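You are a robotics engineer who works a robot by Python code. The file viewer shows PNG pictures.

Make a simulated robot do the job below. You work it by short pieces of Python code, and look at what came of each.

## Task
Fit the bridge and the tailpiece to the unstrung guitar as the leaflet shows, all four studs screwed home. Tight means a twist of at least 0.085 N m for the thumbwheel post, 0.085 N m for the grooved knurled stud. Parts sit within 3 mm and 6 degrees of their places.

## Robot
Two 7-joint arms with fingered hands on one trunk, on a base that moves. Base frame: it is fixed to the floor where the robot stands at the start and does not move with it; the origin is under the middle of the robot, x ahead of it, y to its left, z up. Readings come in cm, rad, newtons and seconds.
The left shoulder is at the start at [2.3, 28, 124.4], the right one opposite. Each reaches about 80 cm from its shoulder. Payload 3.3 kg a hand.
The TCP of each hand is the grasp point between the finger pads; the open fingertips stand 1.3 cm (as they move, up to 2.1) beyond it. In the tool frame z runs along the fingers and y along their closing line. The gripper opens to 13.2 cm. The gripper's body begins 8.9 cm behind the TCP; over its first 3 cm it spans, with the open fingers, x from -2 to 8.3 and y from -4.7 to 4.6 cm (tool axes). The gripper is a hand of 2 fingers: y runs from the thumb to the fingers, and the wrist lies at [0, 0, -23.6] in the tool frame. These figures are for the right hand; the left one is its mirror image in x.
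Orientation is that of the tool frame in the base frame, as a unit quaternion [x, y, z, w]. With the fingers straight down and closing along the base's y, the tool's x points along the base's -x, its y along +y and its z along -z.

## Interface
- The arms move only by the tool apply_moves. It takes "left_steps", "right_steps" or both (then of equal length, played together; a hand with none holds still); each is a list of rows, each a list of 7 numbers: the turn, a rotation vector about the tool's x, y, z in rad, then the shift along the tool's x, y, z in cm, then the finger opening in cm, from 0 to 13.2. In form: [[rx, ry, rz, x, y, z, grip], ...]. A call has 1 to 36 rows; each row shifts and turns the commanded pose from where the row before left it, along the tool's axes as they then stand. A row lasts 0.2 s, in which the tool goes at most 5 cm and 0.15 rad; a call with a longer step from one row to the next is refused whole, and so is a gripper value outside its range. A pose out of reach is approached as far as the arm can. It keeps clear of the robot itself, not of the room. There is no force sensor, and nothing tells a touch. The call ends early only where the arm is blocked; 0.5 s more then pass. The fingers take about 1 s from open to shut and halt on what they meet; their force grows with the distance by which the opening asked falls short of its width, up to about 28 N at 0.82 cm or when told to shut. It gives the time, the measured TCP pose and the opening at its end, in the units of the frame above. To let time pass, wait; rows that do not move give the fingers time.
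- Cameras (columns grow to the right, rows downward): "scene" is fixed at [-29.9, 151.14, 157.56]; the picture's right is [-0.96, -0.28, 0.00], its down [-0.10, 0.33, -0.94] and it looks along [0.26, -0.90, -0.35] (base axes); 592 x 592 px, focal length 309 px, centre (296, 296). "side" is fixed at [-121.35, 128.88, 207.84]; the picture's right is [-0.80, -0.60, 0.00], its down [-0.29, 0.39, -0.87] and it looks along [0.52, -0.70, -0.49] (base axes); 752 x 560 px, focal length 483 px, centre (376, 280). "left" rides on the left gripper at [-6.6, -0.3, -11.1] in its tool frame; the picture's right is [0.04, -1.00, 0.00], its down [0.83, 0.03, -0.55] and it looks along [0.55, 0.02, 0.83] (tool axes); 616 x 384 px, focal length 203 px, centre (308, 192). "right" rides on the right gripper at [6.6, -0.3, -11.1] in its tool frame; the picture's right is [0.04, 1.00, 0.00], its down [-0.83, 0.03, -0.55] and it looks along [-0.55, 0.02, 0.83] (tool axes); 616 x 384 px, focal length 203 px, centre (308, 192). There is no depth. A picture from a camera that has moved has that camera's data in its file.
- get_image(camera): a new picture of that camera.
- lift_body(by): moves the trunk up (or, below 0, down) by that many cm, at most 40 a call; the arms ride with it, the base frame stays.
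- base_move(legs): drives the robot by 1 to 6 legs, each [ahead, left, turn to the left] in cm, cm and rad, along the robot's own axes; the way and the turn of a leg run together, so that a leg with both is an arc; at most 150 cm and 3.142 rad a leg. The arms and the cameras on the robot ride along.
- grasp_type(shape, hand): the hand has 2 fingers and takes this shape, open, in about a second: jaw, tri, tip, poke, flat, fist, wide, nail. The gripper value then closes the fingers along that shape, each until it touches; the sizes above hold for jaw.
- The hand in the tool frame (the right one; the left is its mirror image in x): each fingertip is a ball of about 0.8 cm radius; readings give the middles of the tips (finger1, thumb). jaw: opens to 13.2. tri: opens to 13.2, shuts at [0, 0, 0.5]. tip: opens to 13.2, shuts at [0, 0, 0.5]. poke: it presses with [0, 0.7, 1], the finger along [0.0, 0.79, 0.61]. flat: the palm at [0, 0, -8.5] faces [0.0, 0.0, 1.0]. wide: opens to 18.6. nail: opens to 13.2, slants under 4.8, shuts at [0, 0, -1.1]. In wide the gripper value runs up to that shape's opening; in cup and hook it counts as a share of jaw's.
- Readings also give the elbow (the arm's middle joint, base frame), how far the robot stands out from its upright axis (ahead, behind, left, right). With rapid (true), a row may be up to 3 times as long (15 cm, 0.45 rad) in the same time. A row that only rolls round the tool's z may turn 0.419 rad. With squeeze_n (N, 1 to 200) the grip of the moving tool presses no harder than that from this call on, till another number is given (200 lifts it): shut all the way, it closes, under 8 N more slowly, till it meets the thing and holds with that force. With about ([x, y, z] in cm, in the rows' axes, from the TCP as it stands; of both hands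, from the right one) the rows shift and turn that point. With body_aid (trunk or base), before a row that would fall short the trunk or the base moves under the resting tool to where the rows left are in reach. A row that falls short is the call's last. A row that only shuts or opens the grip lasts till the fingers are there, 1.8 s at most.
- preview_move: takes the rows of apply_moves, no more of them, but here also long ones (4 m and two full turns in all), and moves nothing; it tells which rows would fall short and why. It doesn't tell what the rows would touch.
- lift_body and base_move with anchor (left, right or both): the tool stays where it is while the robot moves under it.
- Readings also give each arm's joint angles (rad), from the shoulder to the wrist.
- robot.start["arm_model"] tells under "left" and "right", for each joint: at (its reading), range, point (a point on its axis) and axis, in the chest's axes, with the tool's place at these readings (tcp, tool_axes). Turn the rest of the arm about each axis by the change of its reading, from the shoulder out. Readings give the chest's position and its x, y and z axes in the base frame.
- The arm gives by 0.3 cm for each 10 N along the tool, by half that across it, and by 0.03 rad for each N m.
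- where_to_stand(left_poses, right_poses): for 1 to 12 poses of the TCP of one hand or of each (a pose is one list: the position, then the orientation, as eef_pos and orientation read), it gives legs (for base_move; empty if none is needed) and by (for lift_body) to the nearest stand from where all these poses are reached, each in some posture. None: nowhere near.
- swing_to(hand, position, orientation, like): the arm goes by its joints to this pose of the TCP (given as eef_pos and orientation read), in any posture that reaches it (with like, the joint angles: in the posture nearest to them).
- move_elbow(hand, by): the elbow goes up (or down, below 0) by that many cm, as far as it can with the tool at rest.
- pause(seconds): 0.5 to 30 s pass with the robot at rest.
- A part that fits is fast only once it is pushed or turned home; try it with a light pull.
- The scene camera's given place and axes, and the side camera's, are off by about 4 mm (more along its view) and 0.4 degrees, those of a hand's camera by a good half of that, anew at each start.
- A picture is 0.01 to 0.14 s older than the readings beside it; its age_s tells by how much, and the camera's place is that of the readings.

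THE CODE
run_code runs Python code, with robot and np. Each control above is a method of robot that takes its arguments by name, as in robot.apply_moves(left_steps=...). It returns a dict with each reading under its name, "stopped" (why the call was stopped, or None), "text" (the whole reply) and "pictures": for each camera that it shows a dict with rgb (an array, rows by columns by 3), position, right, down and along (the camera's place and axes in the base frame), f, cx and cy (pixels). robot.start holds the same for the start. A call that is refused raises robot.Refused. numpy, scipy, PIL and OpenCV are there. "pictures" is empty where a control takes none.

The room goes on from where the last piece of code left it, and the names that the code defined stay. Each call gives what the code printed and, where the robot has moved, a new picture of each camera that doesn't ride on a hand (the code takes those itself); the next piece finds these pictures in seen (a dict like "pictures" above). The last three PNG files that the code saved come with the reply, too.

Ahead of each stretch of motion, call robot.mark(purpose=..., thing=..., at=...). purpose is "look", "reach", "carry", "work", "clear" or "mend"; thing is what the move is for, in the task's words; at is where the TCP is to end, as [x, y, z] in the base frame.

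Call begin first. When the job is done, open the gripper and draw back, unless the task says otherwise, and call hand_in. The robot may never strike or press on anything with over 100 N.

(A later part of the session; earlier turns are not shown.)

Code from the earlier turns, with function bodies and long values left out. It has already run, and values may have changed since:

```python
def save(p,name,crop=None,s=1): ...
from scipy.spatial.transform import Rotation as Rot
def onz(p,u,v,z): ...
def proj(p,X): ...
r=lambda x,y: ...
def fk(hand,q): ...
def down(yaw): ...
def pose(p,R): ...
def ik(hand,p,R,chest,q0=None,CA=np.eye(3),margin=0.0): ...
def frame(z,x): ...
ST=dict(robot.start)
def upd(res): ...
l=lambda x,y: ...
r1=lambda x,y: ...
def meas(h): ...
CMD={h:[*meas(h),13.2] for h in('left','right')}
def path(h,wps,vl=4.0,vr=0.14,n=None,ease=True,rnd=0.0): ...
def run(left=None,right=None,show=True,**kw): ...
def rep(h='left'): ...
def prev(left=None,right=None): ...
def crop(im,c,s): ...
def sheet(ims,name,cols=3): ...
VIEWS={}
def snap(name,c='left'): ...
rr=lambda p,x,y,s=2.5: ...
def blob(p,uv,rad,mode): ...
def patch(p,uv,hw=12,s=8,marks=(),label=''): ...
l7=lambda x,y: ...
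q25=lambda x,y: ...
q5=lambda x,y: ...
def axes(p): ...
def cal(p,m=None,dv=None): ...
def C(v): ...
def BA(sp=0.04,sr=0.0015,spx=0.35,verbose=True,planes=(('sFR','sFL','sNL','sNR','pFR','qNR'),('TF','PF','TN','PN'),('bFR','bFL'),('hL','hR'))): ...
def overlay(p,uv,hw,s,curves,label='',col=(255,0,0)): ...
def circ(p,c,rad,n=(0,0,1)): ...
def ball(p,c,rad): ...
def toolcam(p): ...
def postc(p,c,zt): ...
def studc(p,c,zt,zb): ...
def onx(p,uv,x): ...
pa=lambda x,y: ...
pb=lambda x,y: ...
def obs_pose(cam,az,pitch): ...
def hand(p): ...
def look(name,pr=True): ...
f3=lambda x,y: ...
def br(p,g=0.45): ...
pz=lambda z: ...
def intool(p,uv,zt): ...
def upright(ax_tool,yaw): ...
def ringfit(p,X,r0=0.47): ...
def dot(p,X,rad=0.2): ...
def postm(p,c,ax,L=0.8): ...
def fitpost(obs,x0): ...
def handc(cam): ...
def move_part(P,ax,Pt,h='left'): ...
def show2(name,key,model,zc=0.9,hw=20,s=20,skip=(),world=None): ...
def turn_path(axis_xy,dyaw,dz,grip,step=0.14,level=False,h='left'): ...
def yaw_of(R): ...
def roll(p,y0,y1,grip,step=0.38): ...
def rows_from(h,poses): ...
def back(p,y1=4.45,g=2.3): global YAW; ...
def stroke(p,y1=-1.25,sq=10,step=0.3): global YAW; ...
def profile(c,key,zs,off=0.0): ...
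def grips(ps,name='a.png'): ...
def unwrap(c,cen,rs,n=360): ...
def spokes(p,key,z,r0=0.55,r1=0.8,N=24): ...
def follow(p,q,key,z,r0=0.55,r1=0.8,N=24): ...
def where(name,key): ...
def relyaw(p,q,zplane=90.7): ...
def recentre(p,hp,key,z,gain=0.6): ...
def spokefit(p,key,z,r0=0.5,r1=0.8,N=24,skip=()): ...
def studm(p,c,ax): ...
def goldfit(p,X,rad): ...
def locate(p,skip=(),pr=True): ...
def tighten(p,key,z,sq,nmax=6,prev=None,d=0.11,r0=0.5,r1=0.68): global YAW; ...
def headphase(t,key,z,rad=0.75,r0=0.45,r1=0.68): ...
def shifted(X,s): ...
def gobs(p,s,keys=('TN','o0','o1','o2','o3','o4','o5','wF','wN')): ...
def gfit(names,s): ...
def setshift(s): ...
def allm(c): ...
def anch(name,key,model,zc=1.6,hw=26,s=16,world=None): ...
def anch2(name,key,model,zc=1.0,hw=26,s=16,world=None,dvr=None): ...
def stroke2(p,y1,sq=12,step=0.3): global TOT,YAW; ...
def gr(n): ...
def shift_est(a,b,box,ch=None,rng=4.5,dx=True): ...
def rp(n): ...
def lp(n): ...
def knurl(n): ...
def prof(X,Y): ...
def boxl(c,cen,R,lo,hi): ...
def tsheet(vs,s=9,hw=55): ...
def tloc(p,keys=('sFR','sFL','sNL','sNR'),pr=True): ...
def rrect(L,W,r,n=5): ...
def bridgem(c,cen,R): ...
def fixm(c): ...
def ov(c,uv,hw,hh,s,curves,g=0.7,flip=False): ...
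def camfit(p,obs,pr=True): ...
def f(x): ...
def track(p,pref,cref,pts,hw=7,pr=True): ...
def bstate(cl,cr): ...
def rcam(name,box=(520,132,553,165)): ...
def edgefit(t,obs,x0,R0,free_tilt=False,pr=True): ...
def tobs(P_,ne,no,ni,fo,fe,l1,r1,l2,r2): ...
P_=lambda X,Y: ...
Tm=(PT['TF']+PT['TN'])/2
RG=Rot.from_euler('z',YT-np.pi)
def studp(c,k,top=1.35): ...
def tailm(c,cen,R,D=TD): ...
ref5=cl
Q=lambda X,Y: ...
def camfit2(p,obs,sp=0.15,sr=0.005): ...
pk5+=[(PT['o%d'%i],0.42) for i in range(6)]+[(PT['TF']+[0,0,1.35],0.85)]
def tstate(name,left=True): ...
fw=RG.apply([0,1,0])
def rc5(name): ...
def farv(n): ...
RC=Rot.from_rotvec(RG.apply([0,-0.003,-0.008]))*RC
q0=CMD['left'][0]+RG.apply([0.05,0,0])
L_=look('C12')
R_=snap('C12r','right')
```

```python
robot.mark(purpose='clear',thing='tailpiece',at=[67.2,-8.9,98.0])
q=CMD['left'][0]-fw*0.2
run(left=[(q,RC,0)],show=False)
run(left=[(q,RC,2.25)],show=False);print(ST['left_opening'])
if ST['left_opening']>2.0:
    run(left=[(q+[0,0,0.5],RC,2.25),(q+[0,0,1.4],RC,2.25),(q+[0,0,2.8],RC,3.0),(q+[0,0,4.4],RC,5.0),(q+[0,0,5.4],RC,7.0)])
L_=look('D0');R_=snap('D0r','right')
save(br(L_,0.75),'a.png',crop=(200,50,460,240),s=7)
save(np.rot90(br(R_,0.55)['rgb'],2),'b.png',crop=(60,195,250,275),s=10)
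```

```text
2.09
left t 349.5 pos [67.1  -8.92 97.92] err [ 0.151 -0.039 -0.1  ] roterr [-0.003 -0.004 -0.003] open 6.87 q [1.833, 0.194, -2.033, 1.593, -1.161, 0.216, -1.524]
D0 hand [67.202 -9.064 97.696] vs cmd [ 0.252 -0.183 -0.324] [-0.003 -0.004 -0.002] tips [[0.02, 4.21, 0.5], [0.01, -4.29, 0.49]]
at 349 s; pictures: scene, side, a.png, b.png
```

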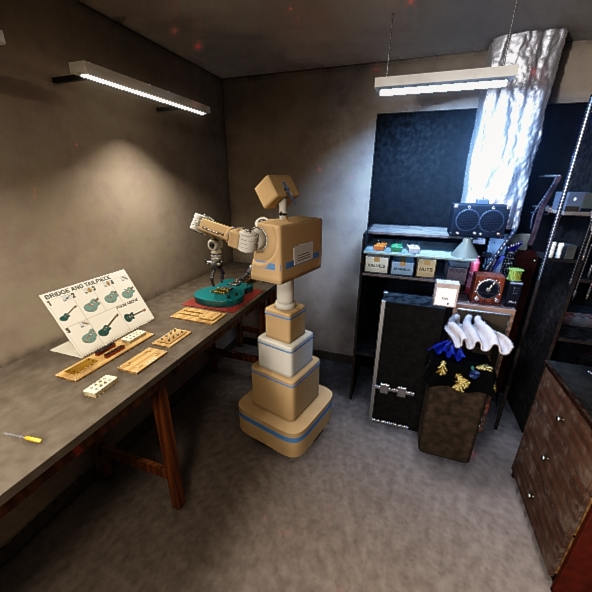

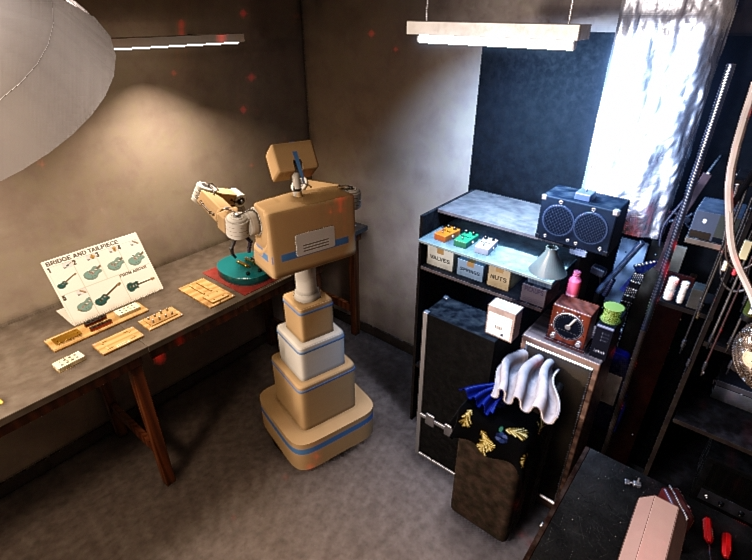

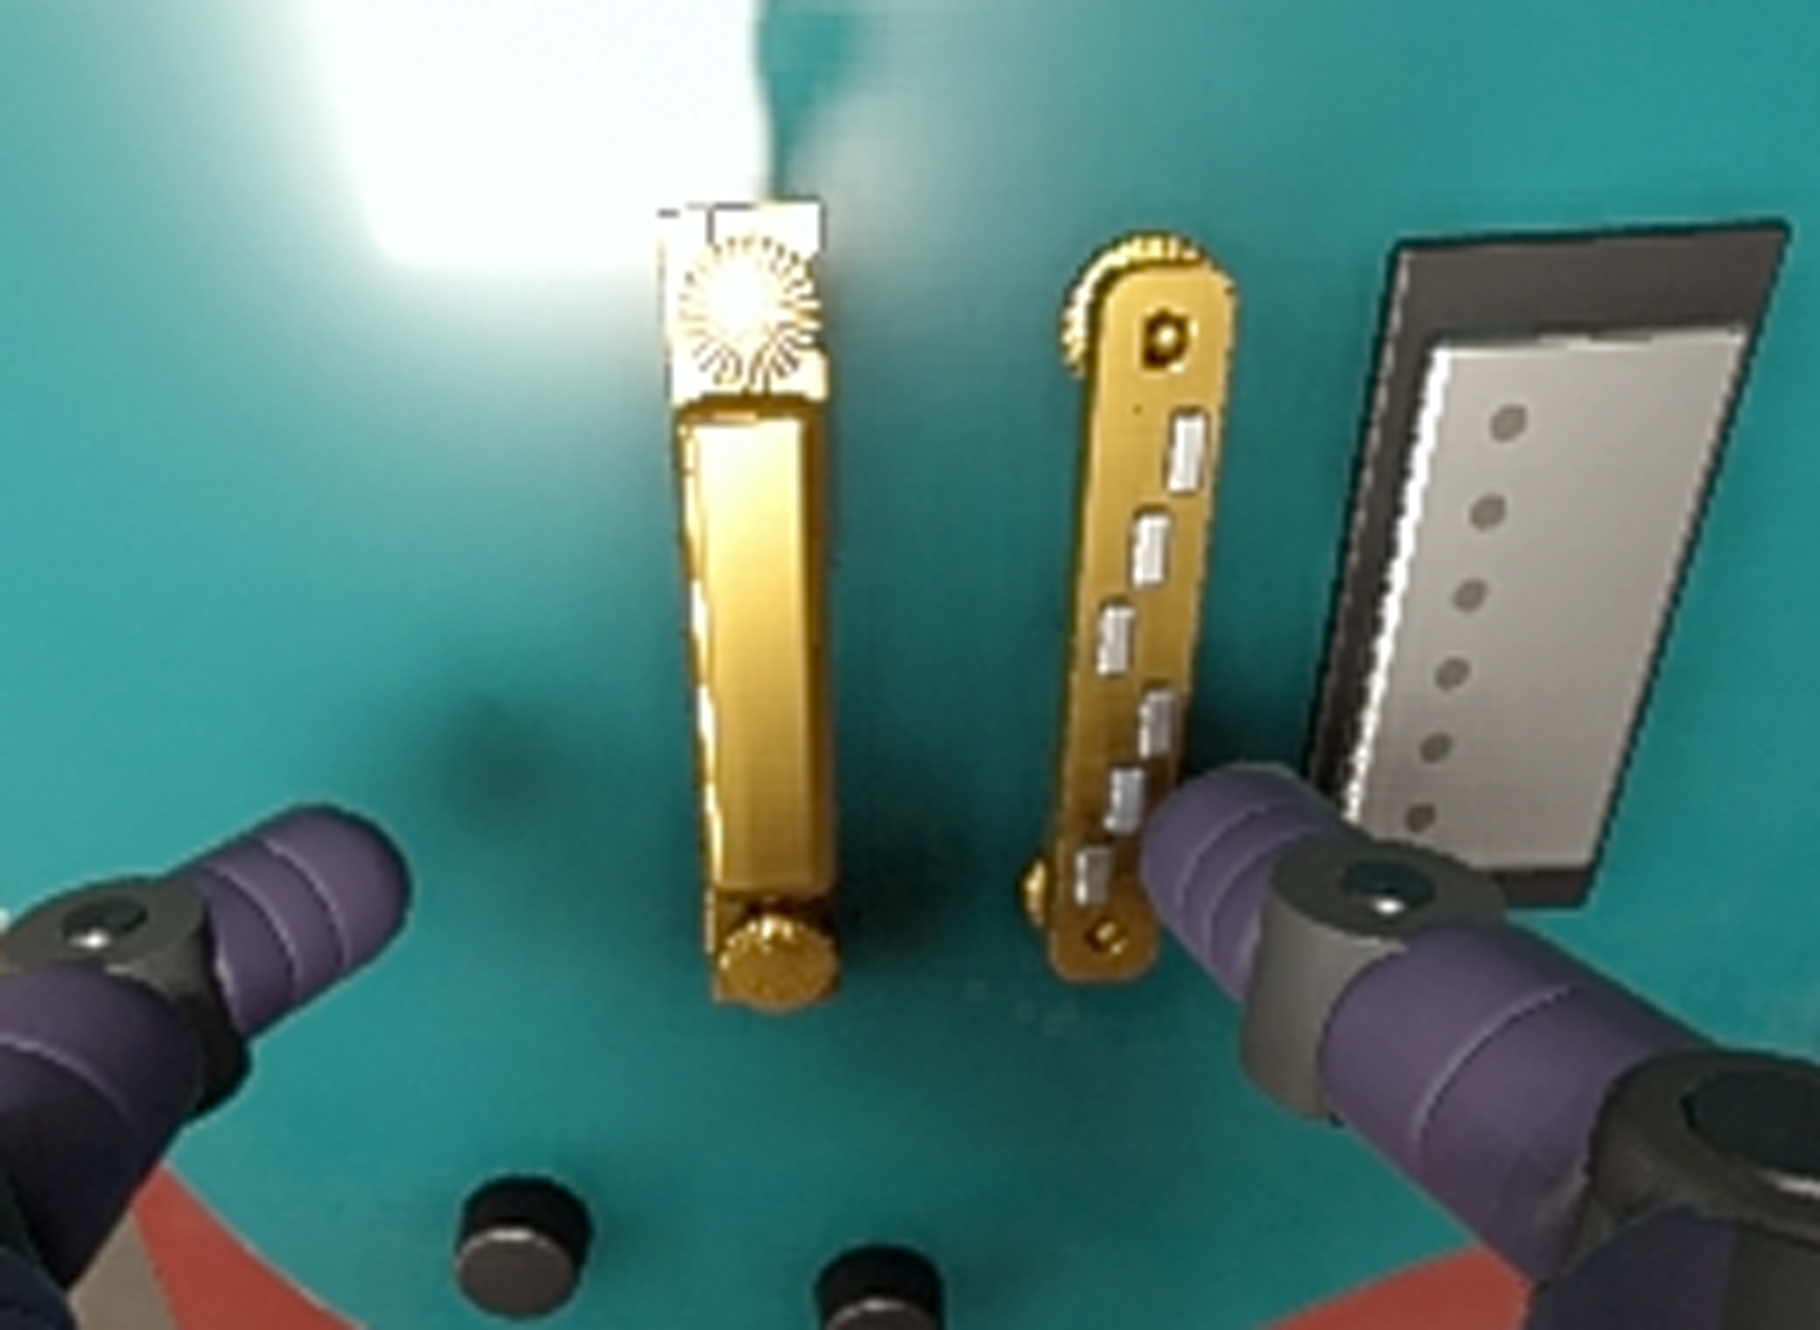

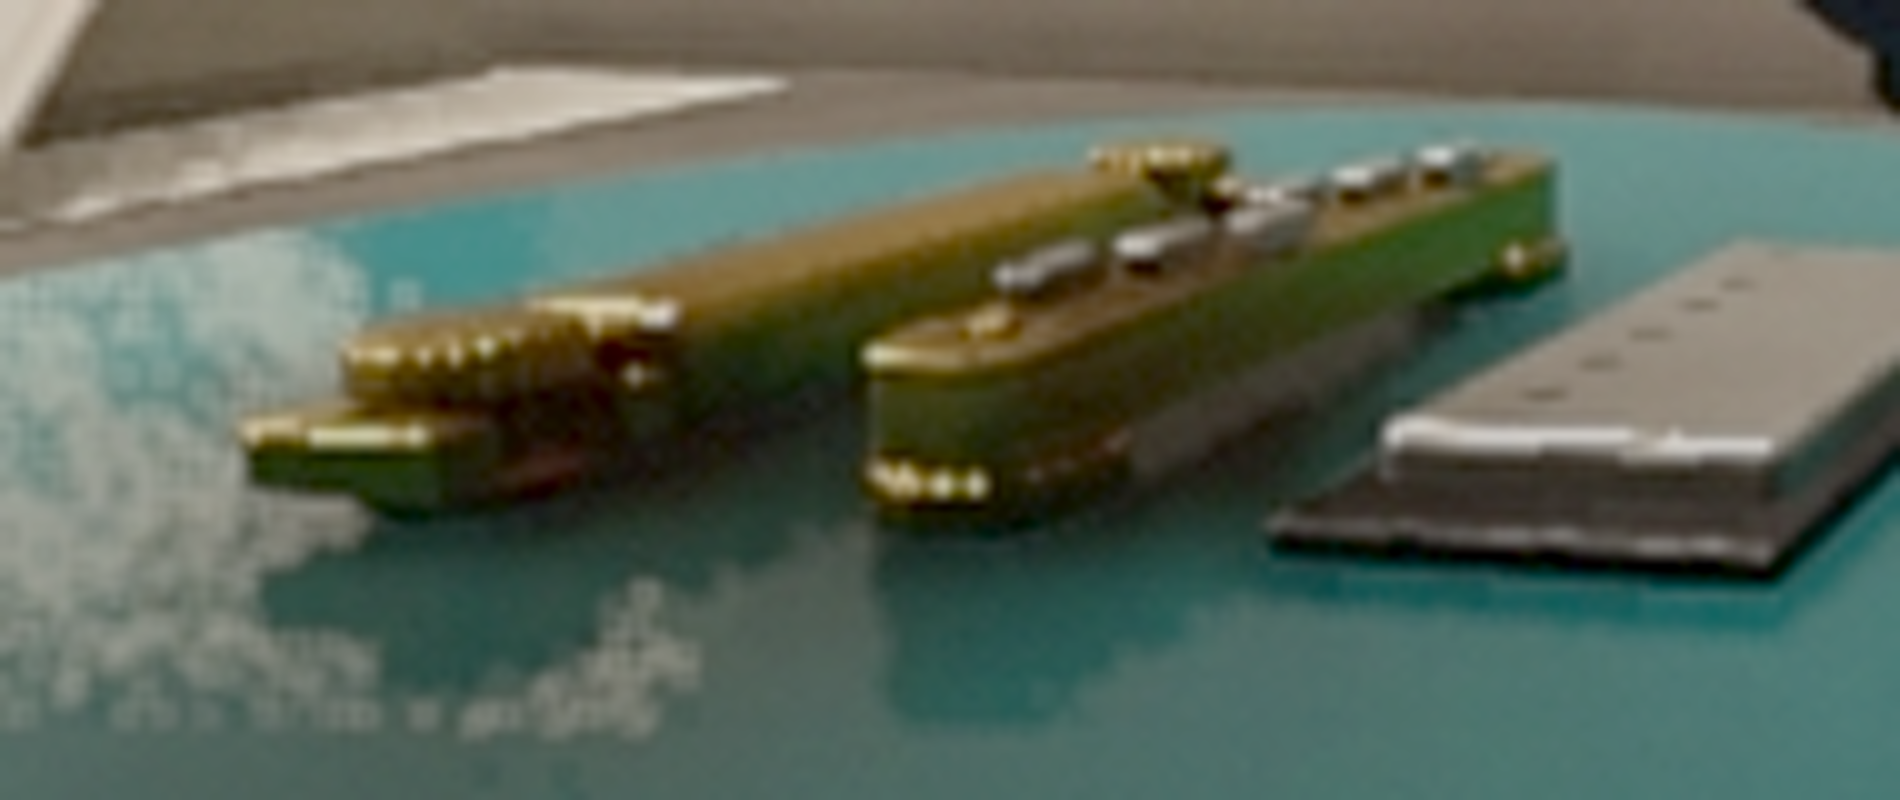

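```python
cl=track(L_,VIEWS['C5'],ref5,pk5,pr=False)
Z=lambda X,Y:(200+X/7,50+Y/7)
for nm,pts in(('far ear',[(660,215),(825,205)]),('near ear',[(712,998),(836,995)])):
    P=[RG.inv().apply(onz(cl,*Z(*a),91.6)-Tm) for a in pts];print(nm,((P[0]+P[1])/2).round(2),np.linalg.norm(P[0]-P[1]).round(2))
for nm,a in(('far stud',(752,316)),('near stud',(778,965))): print(nm,RG.inv().apply(onz(cl,*Z(*a),92.13)-Tm).round(2))
print('near ear since pressed home (px):',shift_est(gr('C12r'),gr('D0r'),(512,133,535,145),rng=1.5),'stud',shift_est(gr('C12r'),gr('D0r'),(503,146,523,155),rng=1.5))
pl=CMD['left'][0].copy();prr=CMD['right'][0].copy();Rr=CMD['right'][1]
pthL=path('left',[(pl+[-2,2,5],RC,10),(pl+[-11,12,12],RC,13.2)],vl=4.0,rnd=0.8)
pthR=path('right',[(prr+[-0.3,-2.5,5],Rr,5),(prr+[-4,-10,12],Rr,13.2)],n=len(pthL),rnd=0.8)
prev(left=pthL,right=pthR)
```

```text
far ear [-5.12  0.01  0.82] 1.77
near ear [ 4.91 -0.12  0.82] 1.8
far stud [-4.15  0.06  1.35]
near stud [ 4.05 -0.03  1.35]
near ear since pressed home (px): (array([0.35, 0.03]), 0.022) stud (array([ 0.07, -0.  ]), 0.022)
7 rows: right hand would fall short: row 6, 7 (row 6: the arm would meet the robot's body; short by 2.3 cm and 0.0 rad; the last pose is in reach with the trunk moved by 5.0 cm; with body_aid the robot looks for a place from which the rows are in reach)
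left fingertips at the last pose, as now bent (base frame): [[56.2, 7.2, 109.2], [55.6, -1.2, 109.2]]
right fingertips at the last pose, as now bent (base frame): [[55.9, -34.7, 107.3], [55.9, -36.9, 107.3]]
at 349 s; pictures: scene, side
```

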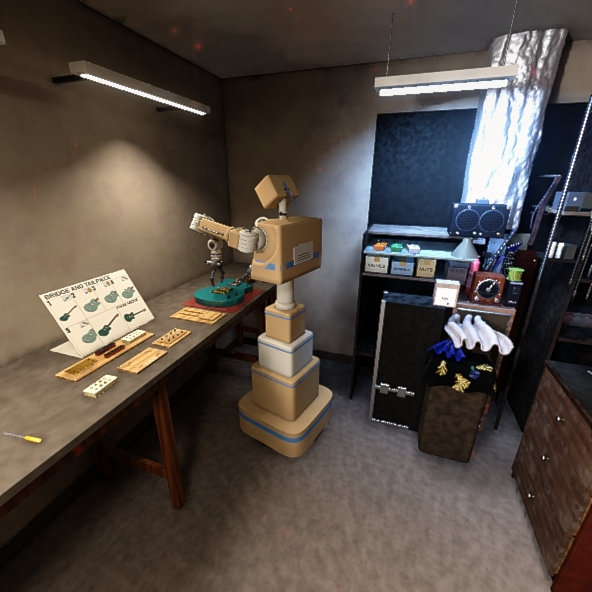

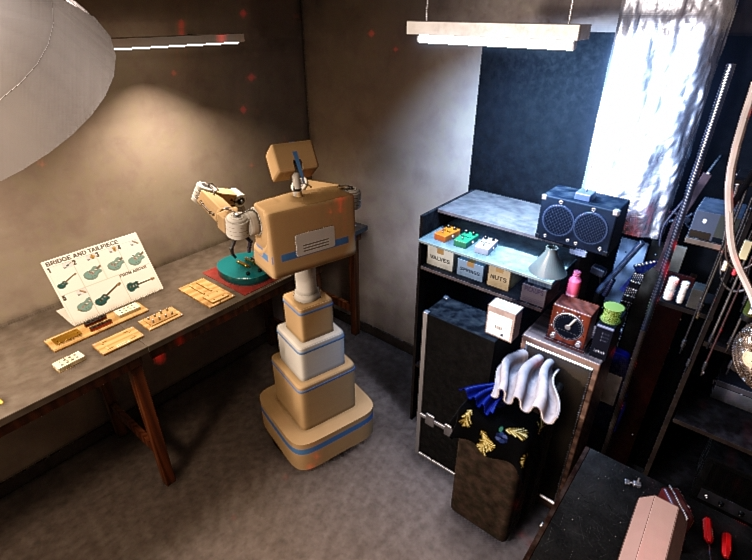

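```python
ok=False
for d in([0,-10,12],[2,-12,11],[3,-8,12]):
    pthR=path('right',[(prr+np.array(d)*[0.2,0.25,0.42],Rr,5),(prr+d,Rr,13.2)],n=len(pthL),rnd=0.8)
    txt=robot.preview_move(left_steps=rows_from('left',pthL),right_steps=rows_from('right',pthR))['text'];print(d,txt[:160])
    if 'every row is in reach' in txt and 'short' not in txt: ok=True;break
if ok:
    robot.mark(purpose='clear',thing='guitar',at=[float(x) for x in pthL[-1][0]])
    run(left=pthL,right=pthR)
    L_=look('D1');save(br(L_,0.75),'a.png',s=2.5)
```

```text
[0, -10, 12] every row is in reach
left fingertips at the last pose, as now bent (base frame): [[56.2, 7.2, 109.2], [55.6, -1.2, 109.2]]
right fingertips at the last pose, a
left t 351.3 pos [ 56.01   2.99 109.79] err [ 0.061 -0.129 -0.23 ] roterr [-0.003 -0.008 -0.001] open 13.15 q [2.264, 0.621, -1.85, 2.445, -1.243, 0.435, -1.096]
right t 351.3 pos [ 59.32 -35.82 107.71] err [-0.12 -0.01  0.03] roterr [-0.001  0.     0.002] open 13.15 q [2.094, 0.185, -2.166, 2.452, -1.171, -0.853, 1.951]
D1 hand [ 56.002   2.897 109.623] vs cmd [ 0.052 -0.222 -0.397] [-0.004 -0.007 -0.002] tips [[0.0, 7.41, 0.48], [0.05, -7.43, 0.45]]
at 351 s; pictures: scene, side, a.png
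```

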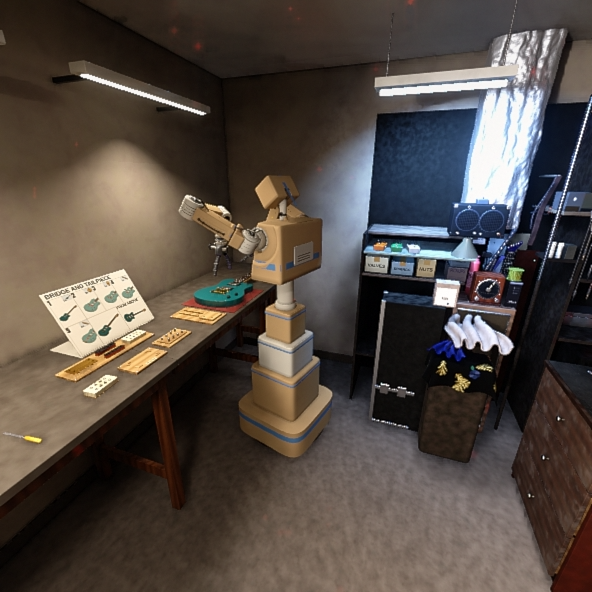

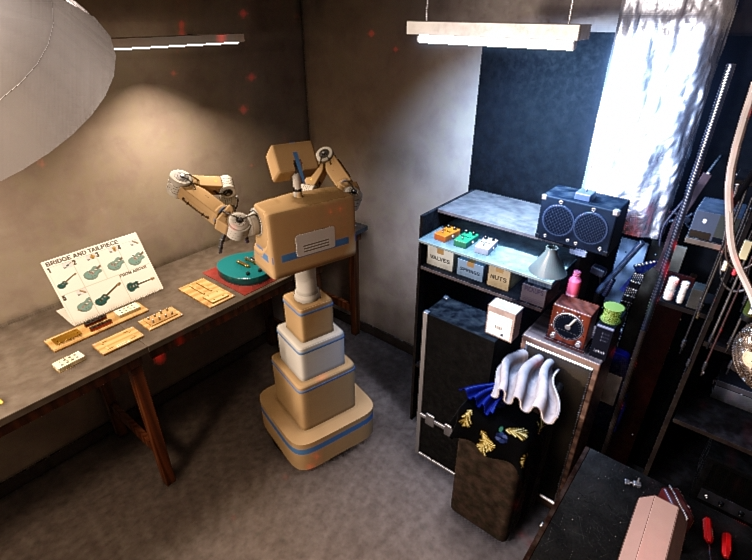

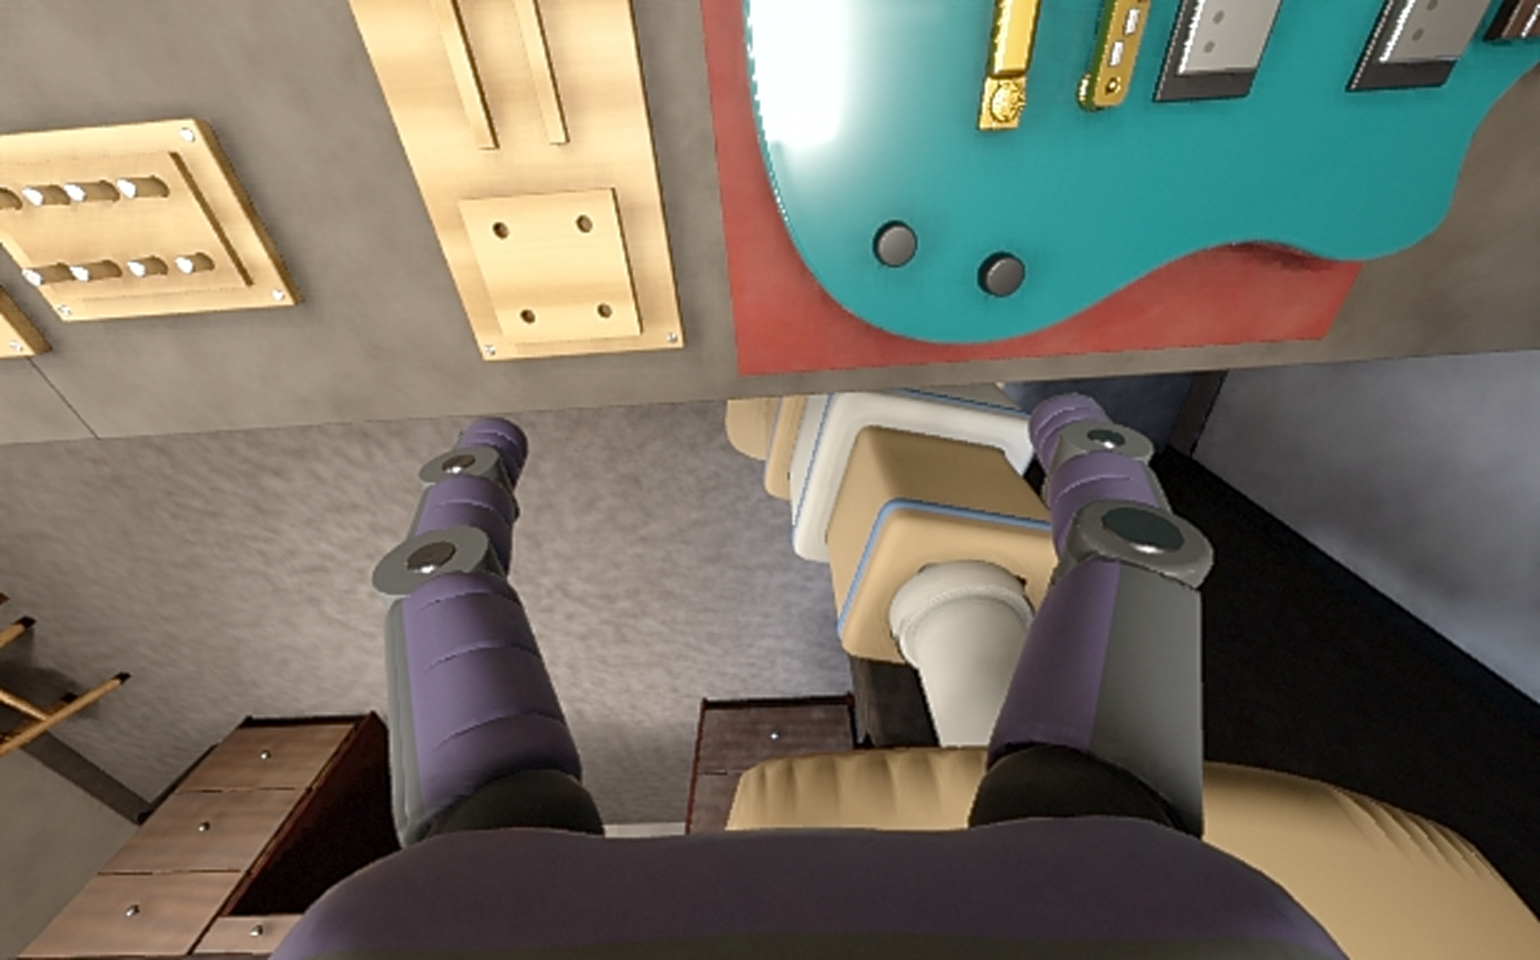

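Request:
hand_in()

```text
Handed in.
```

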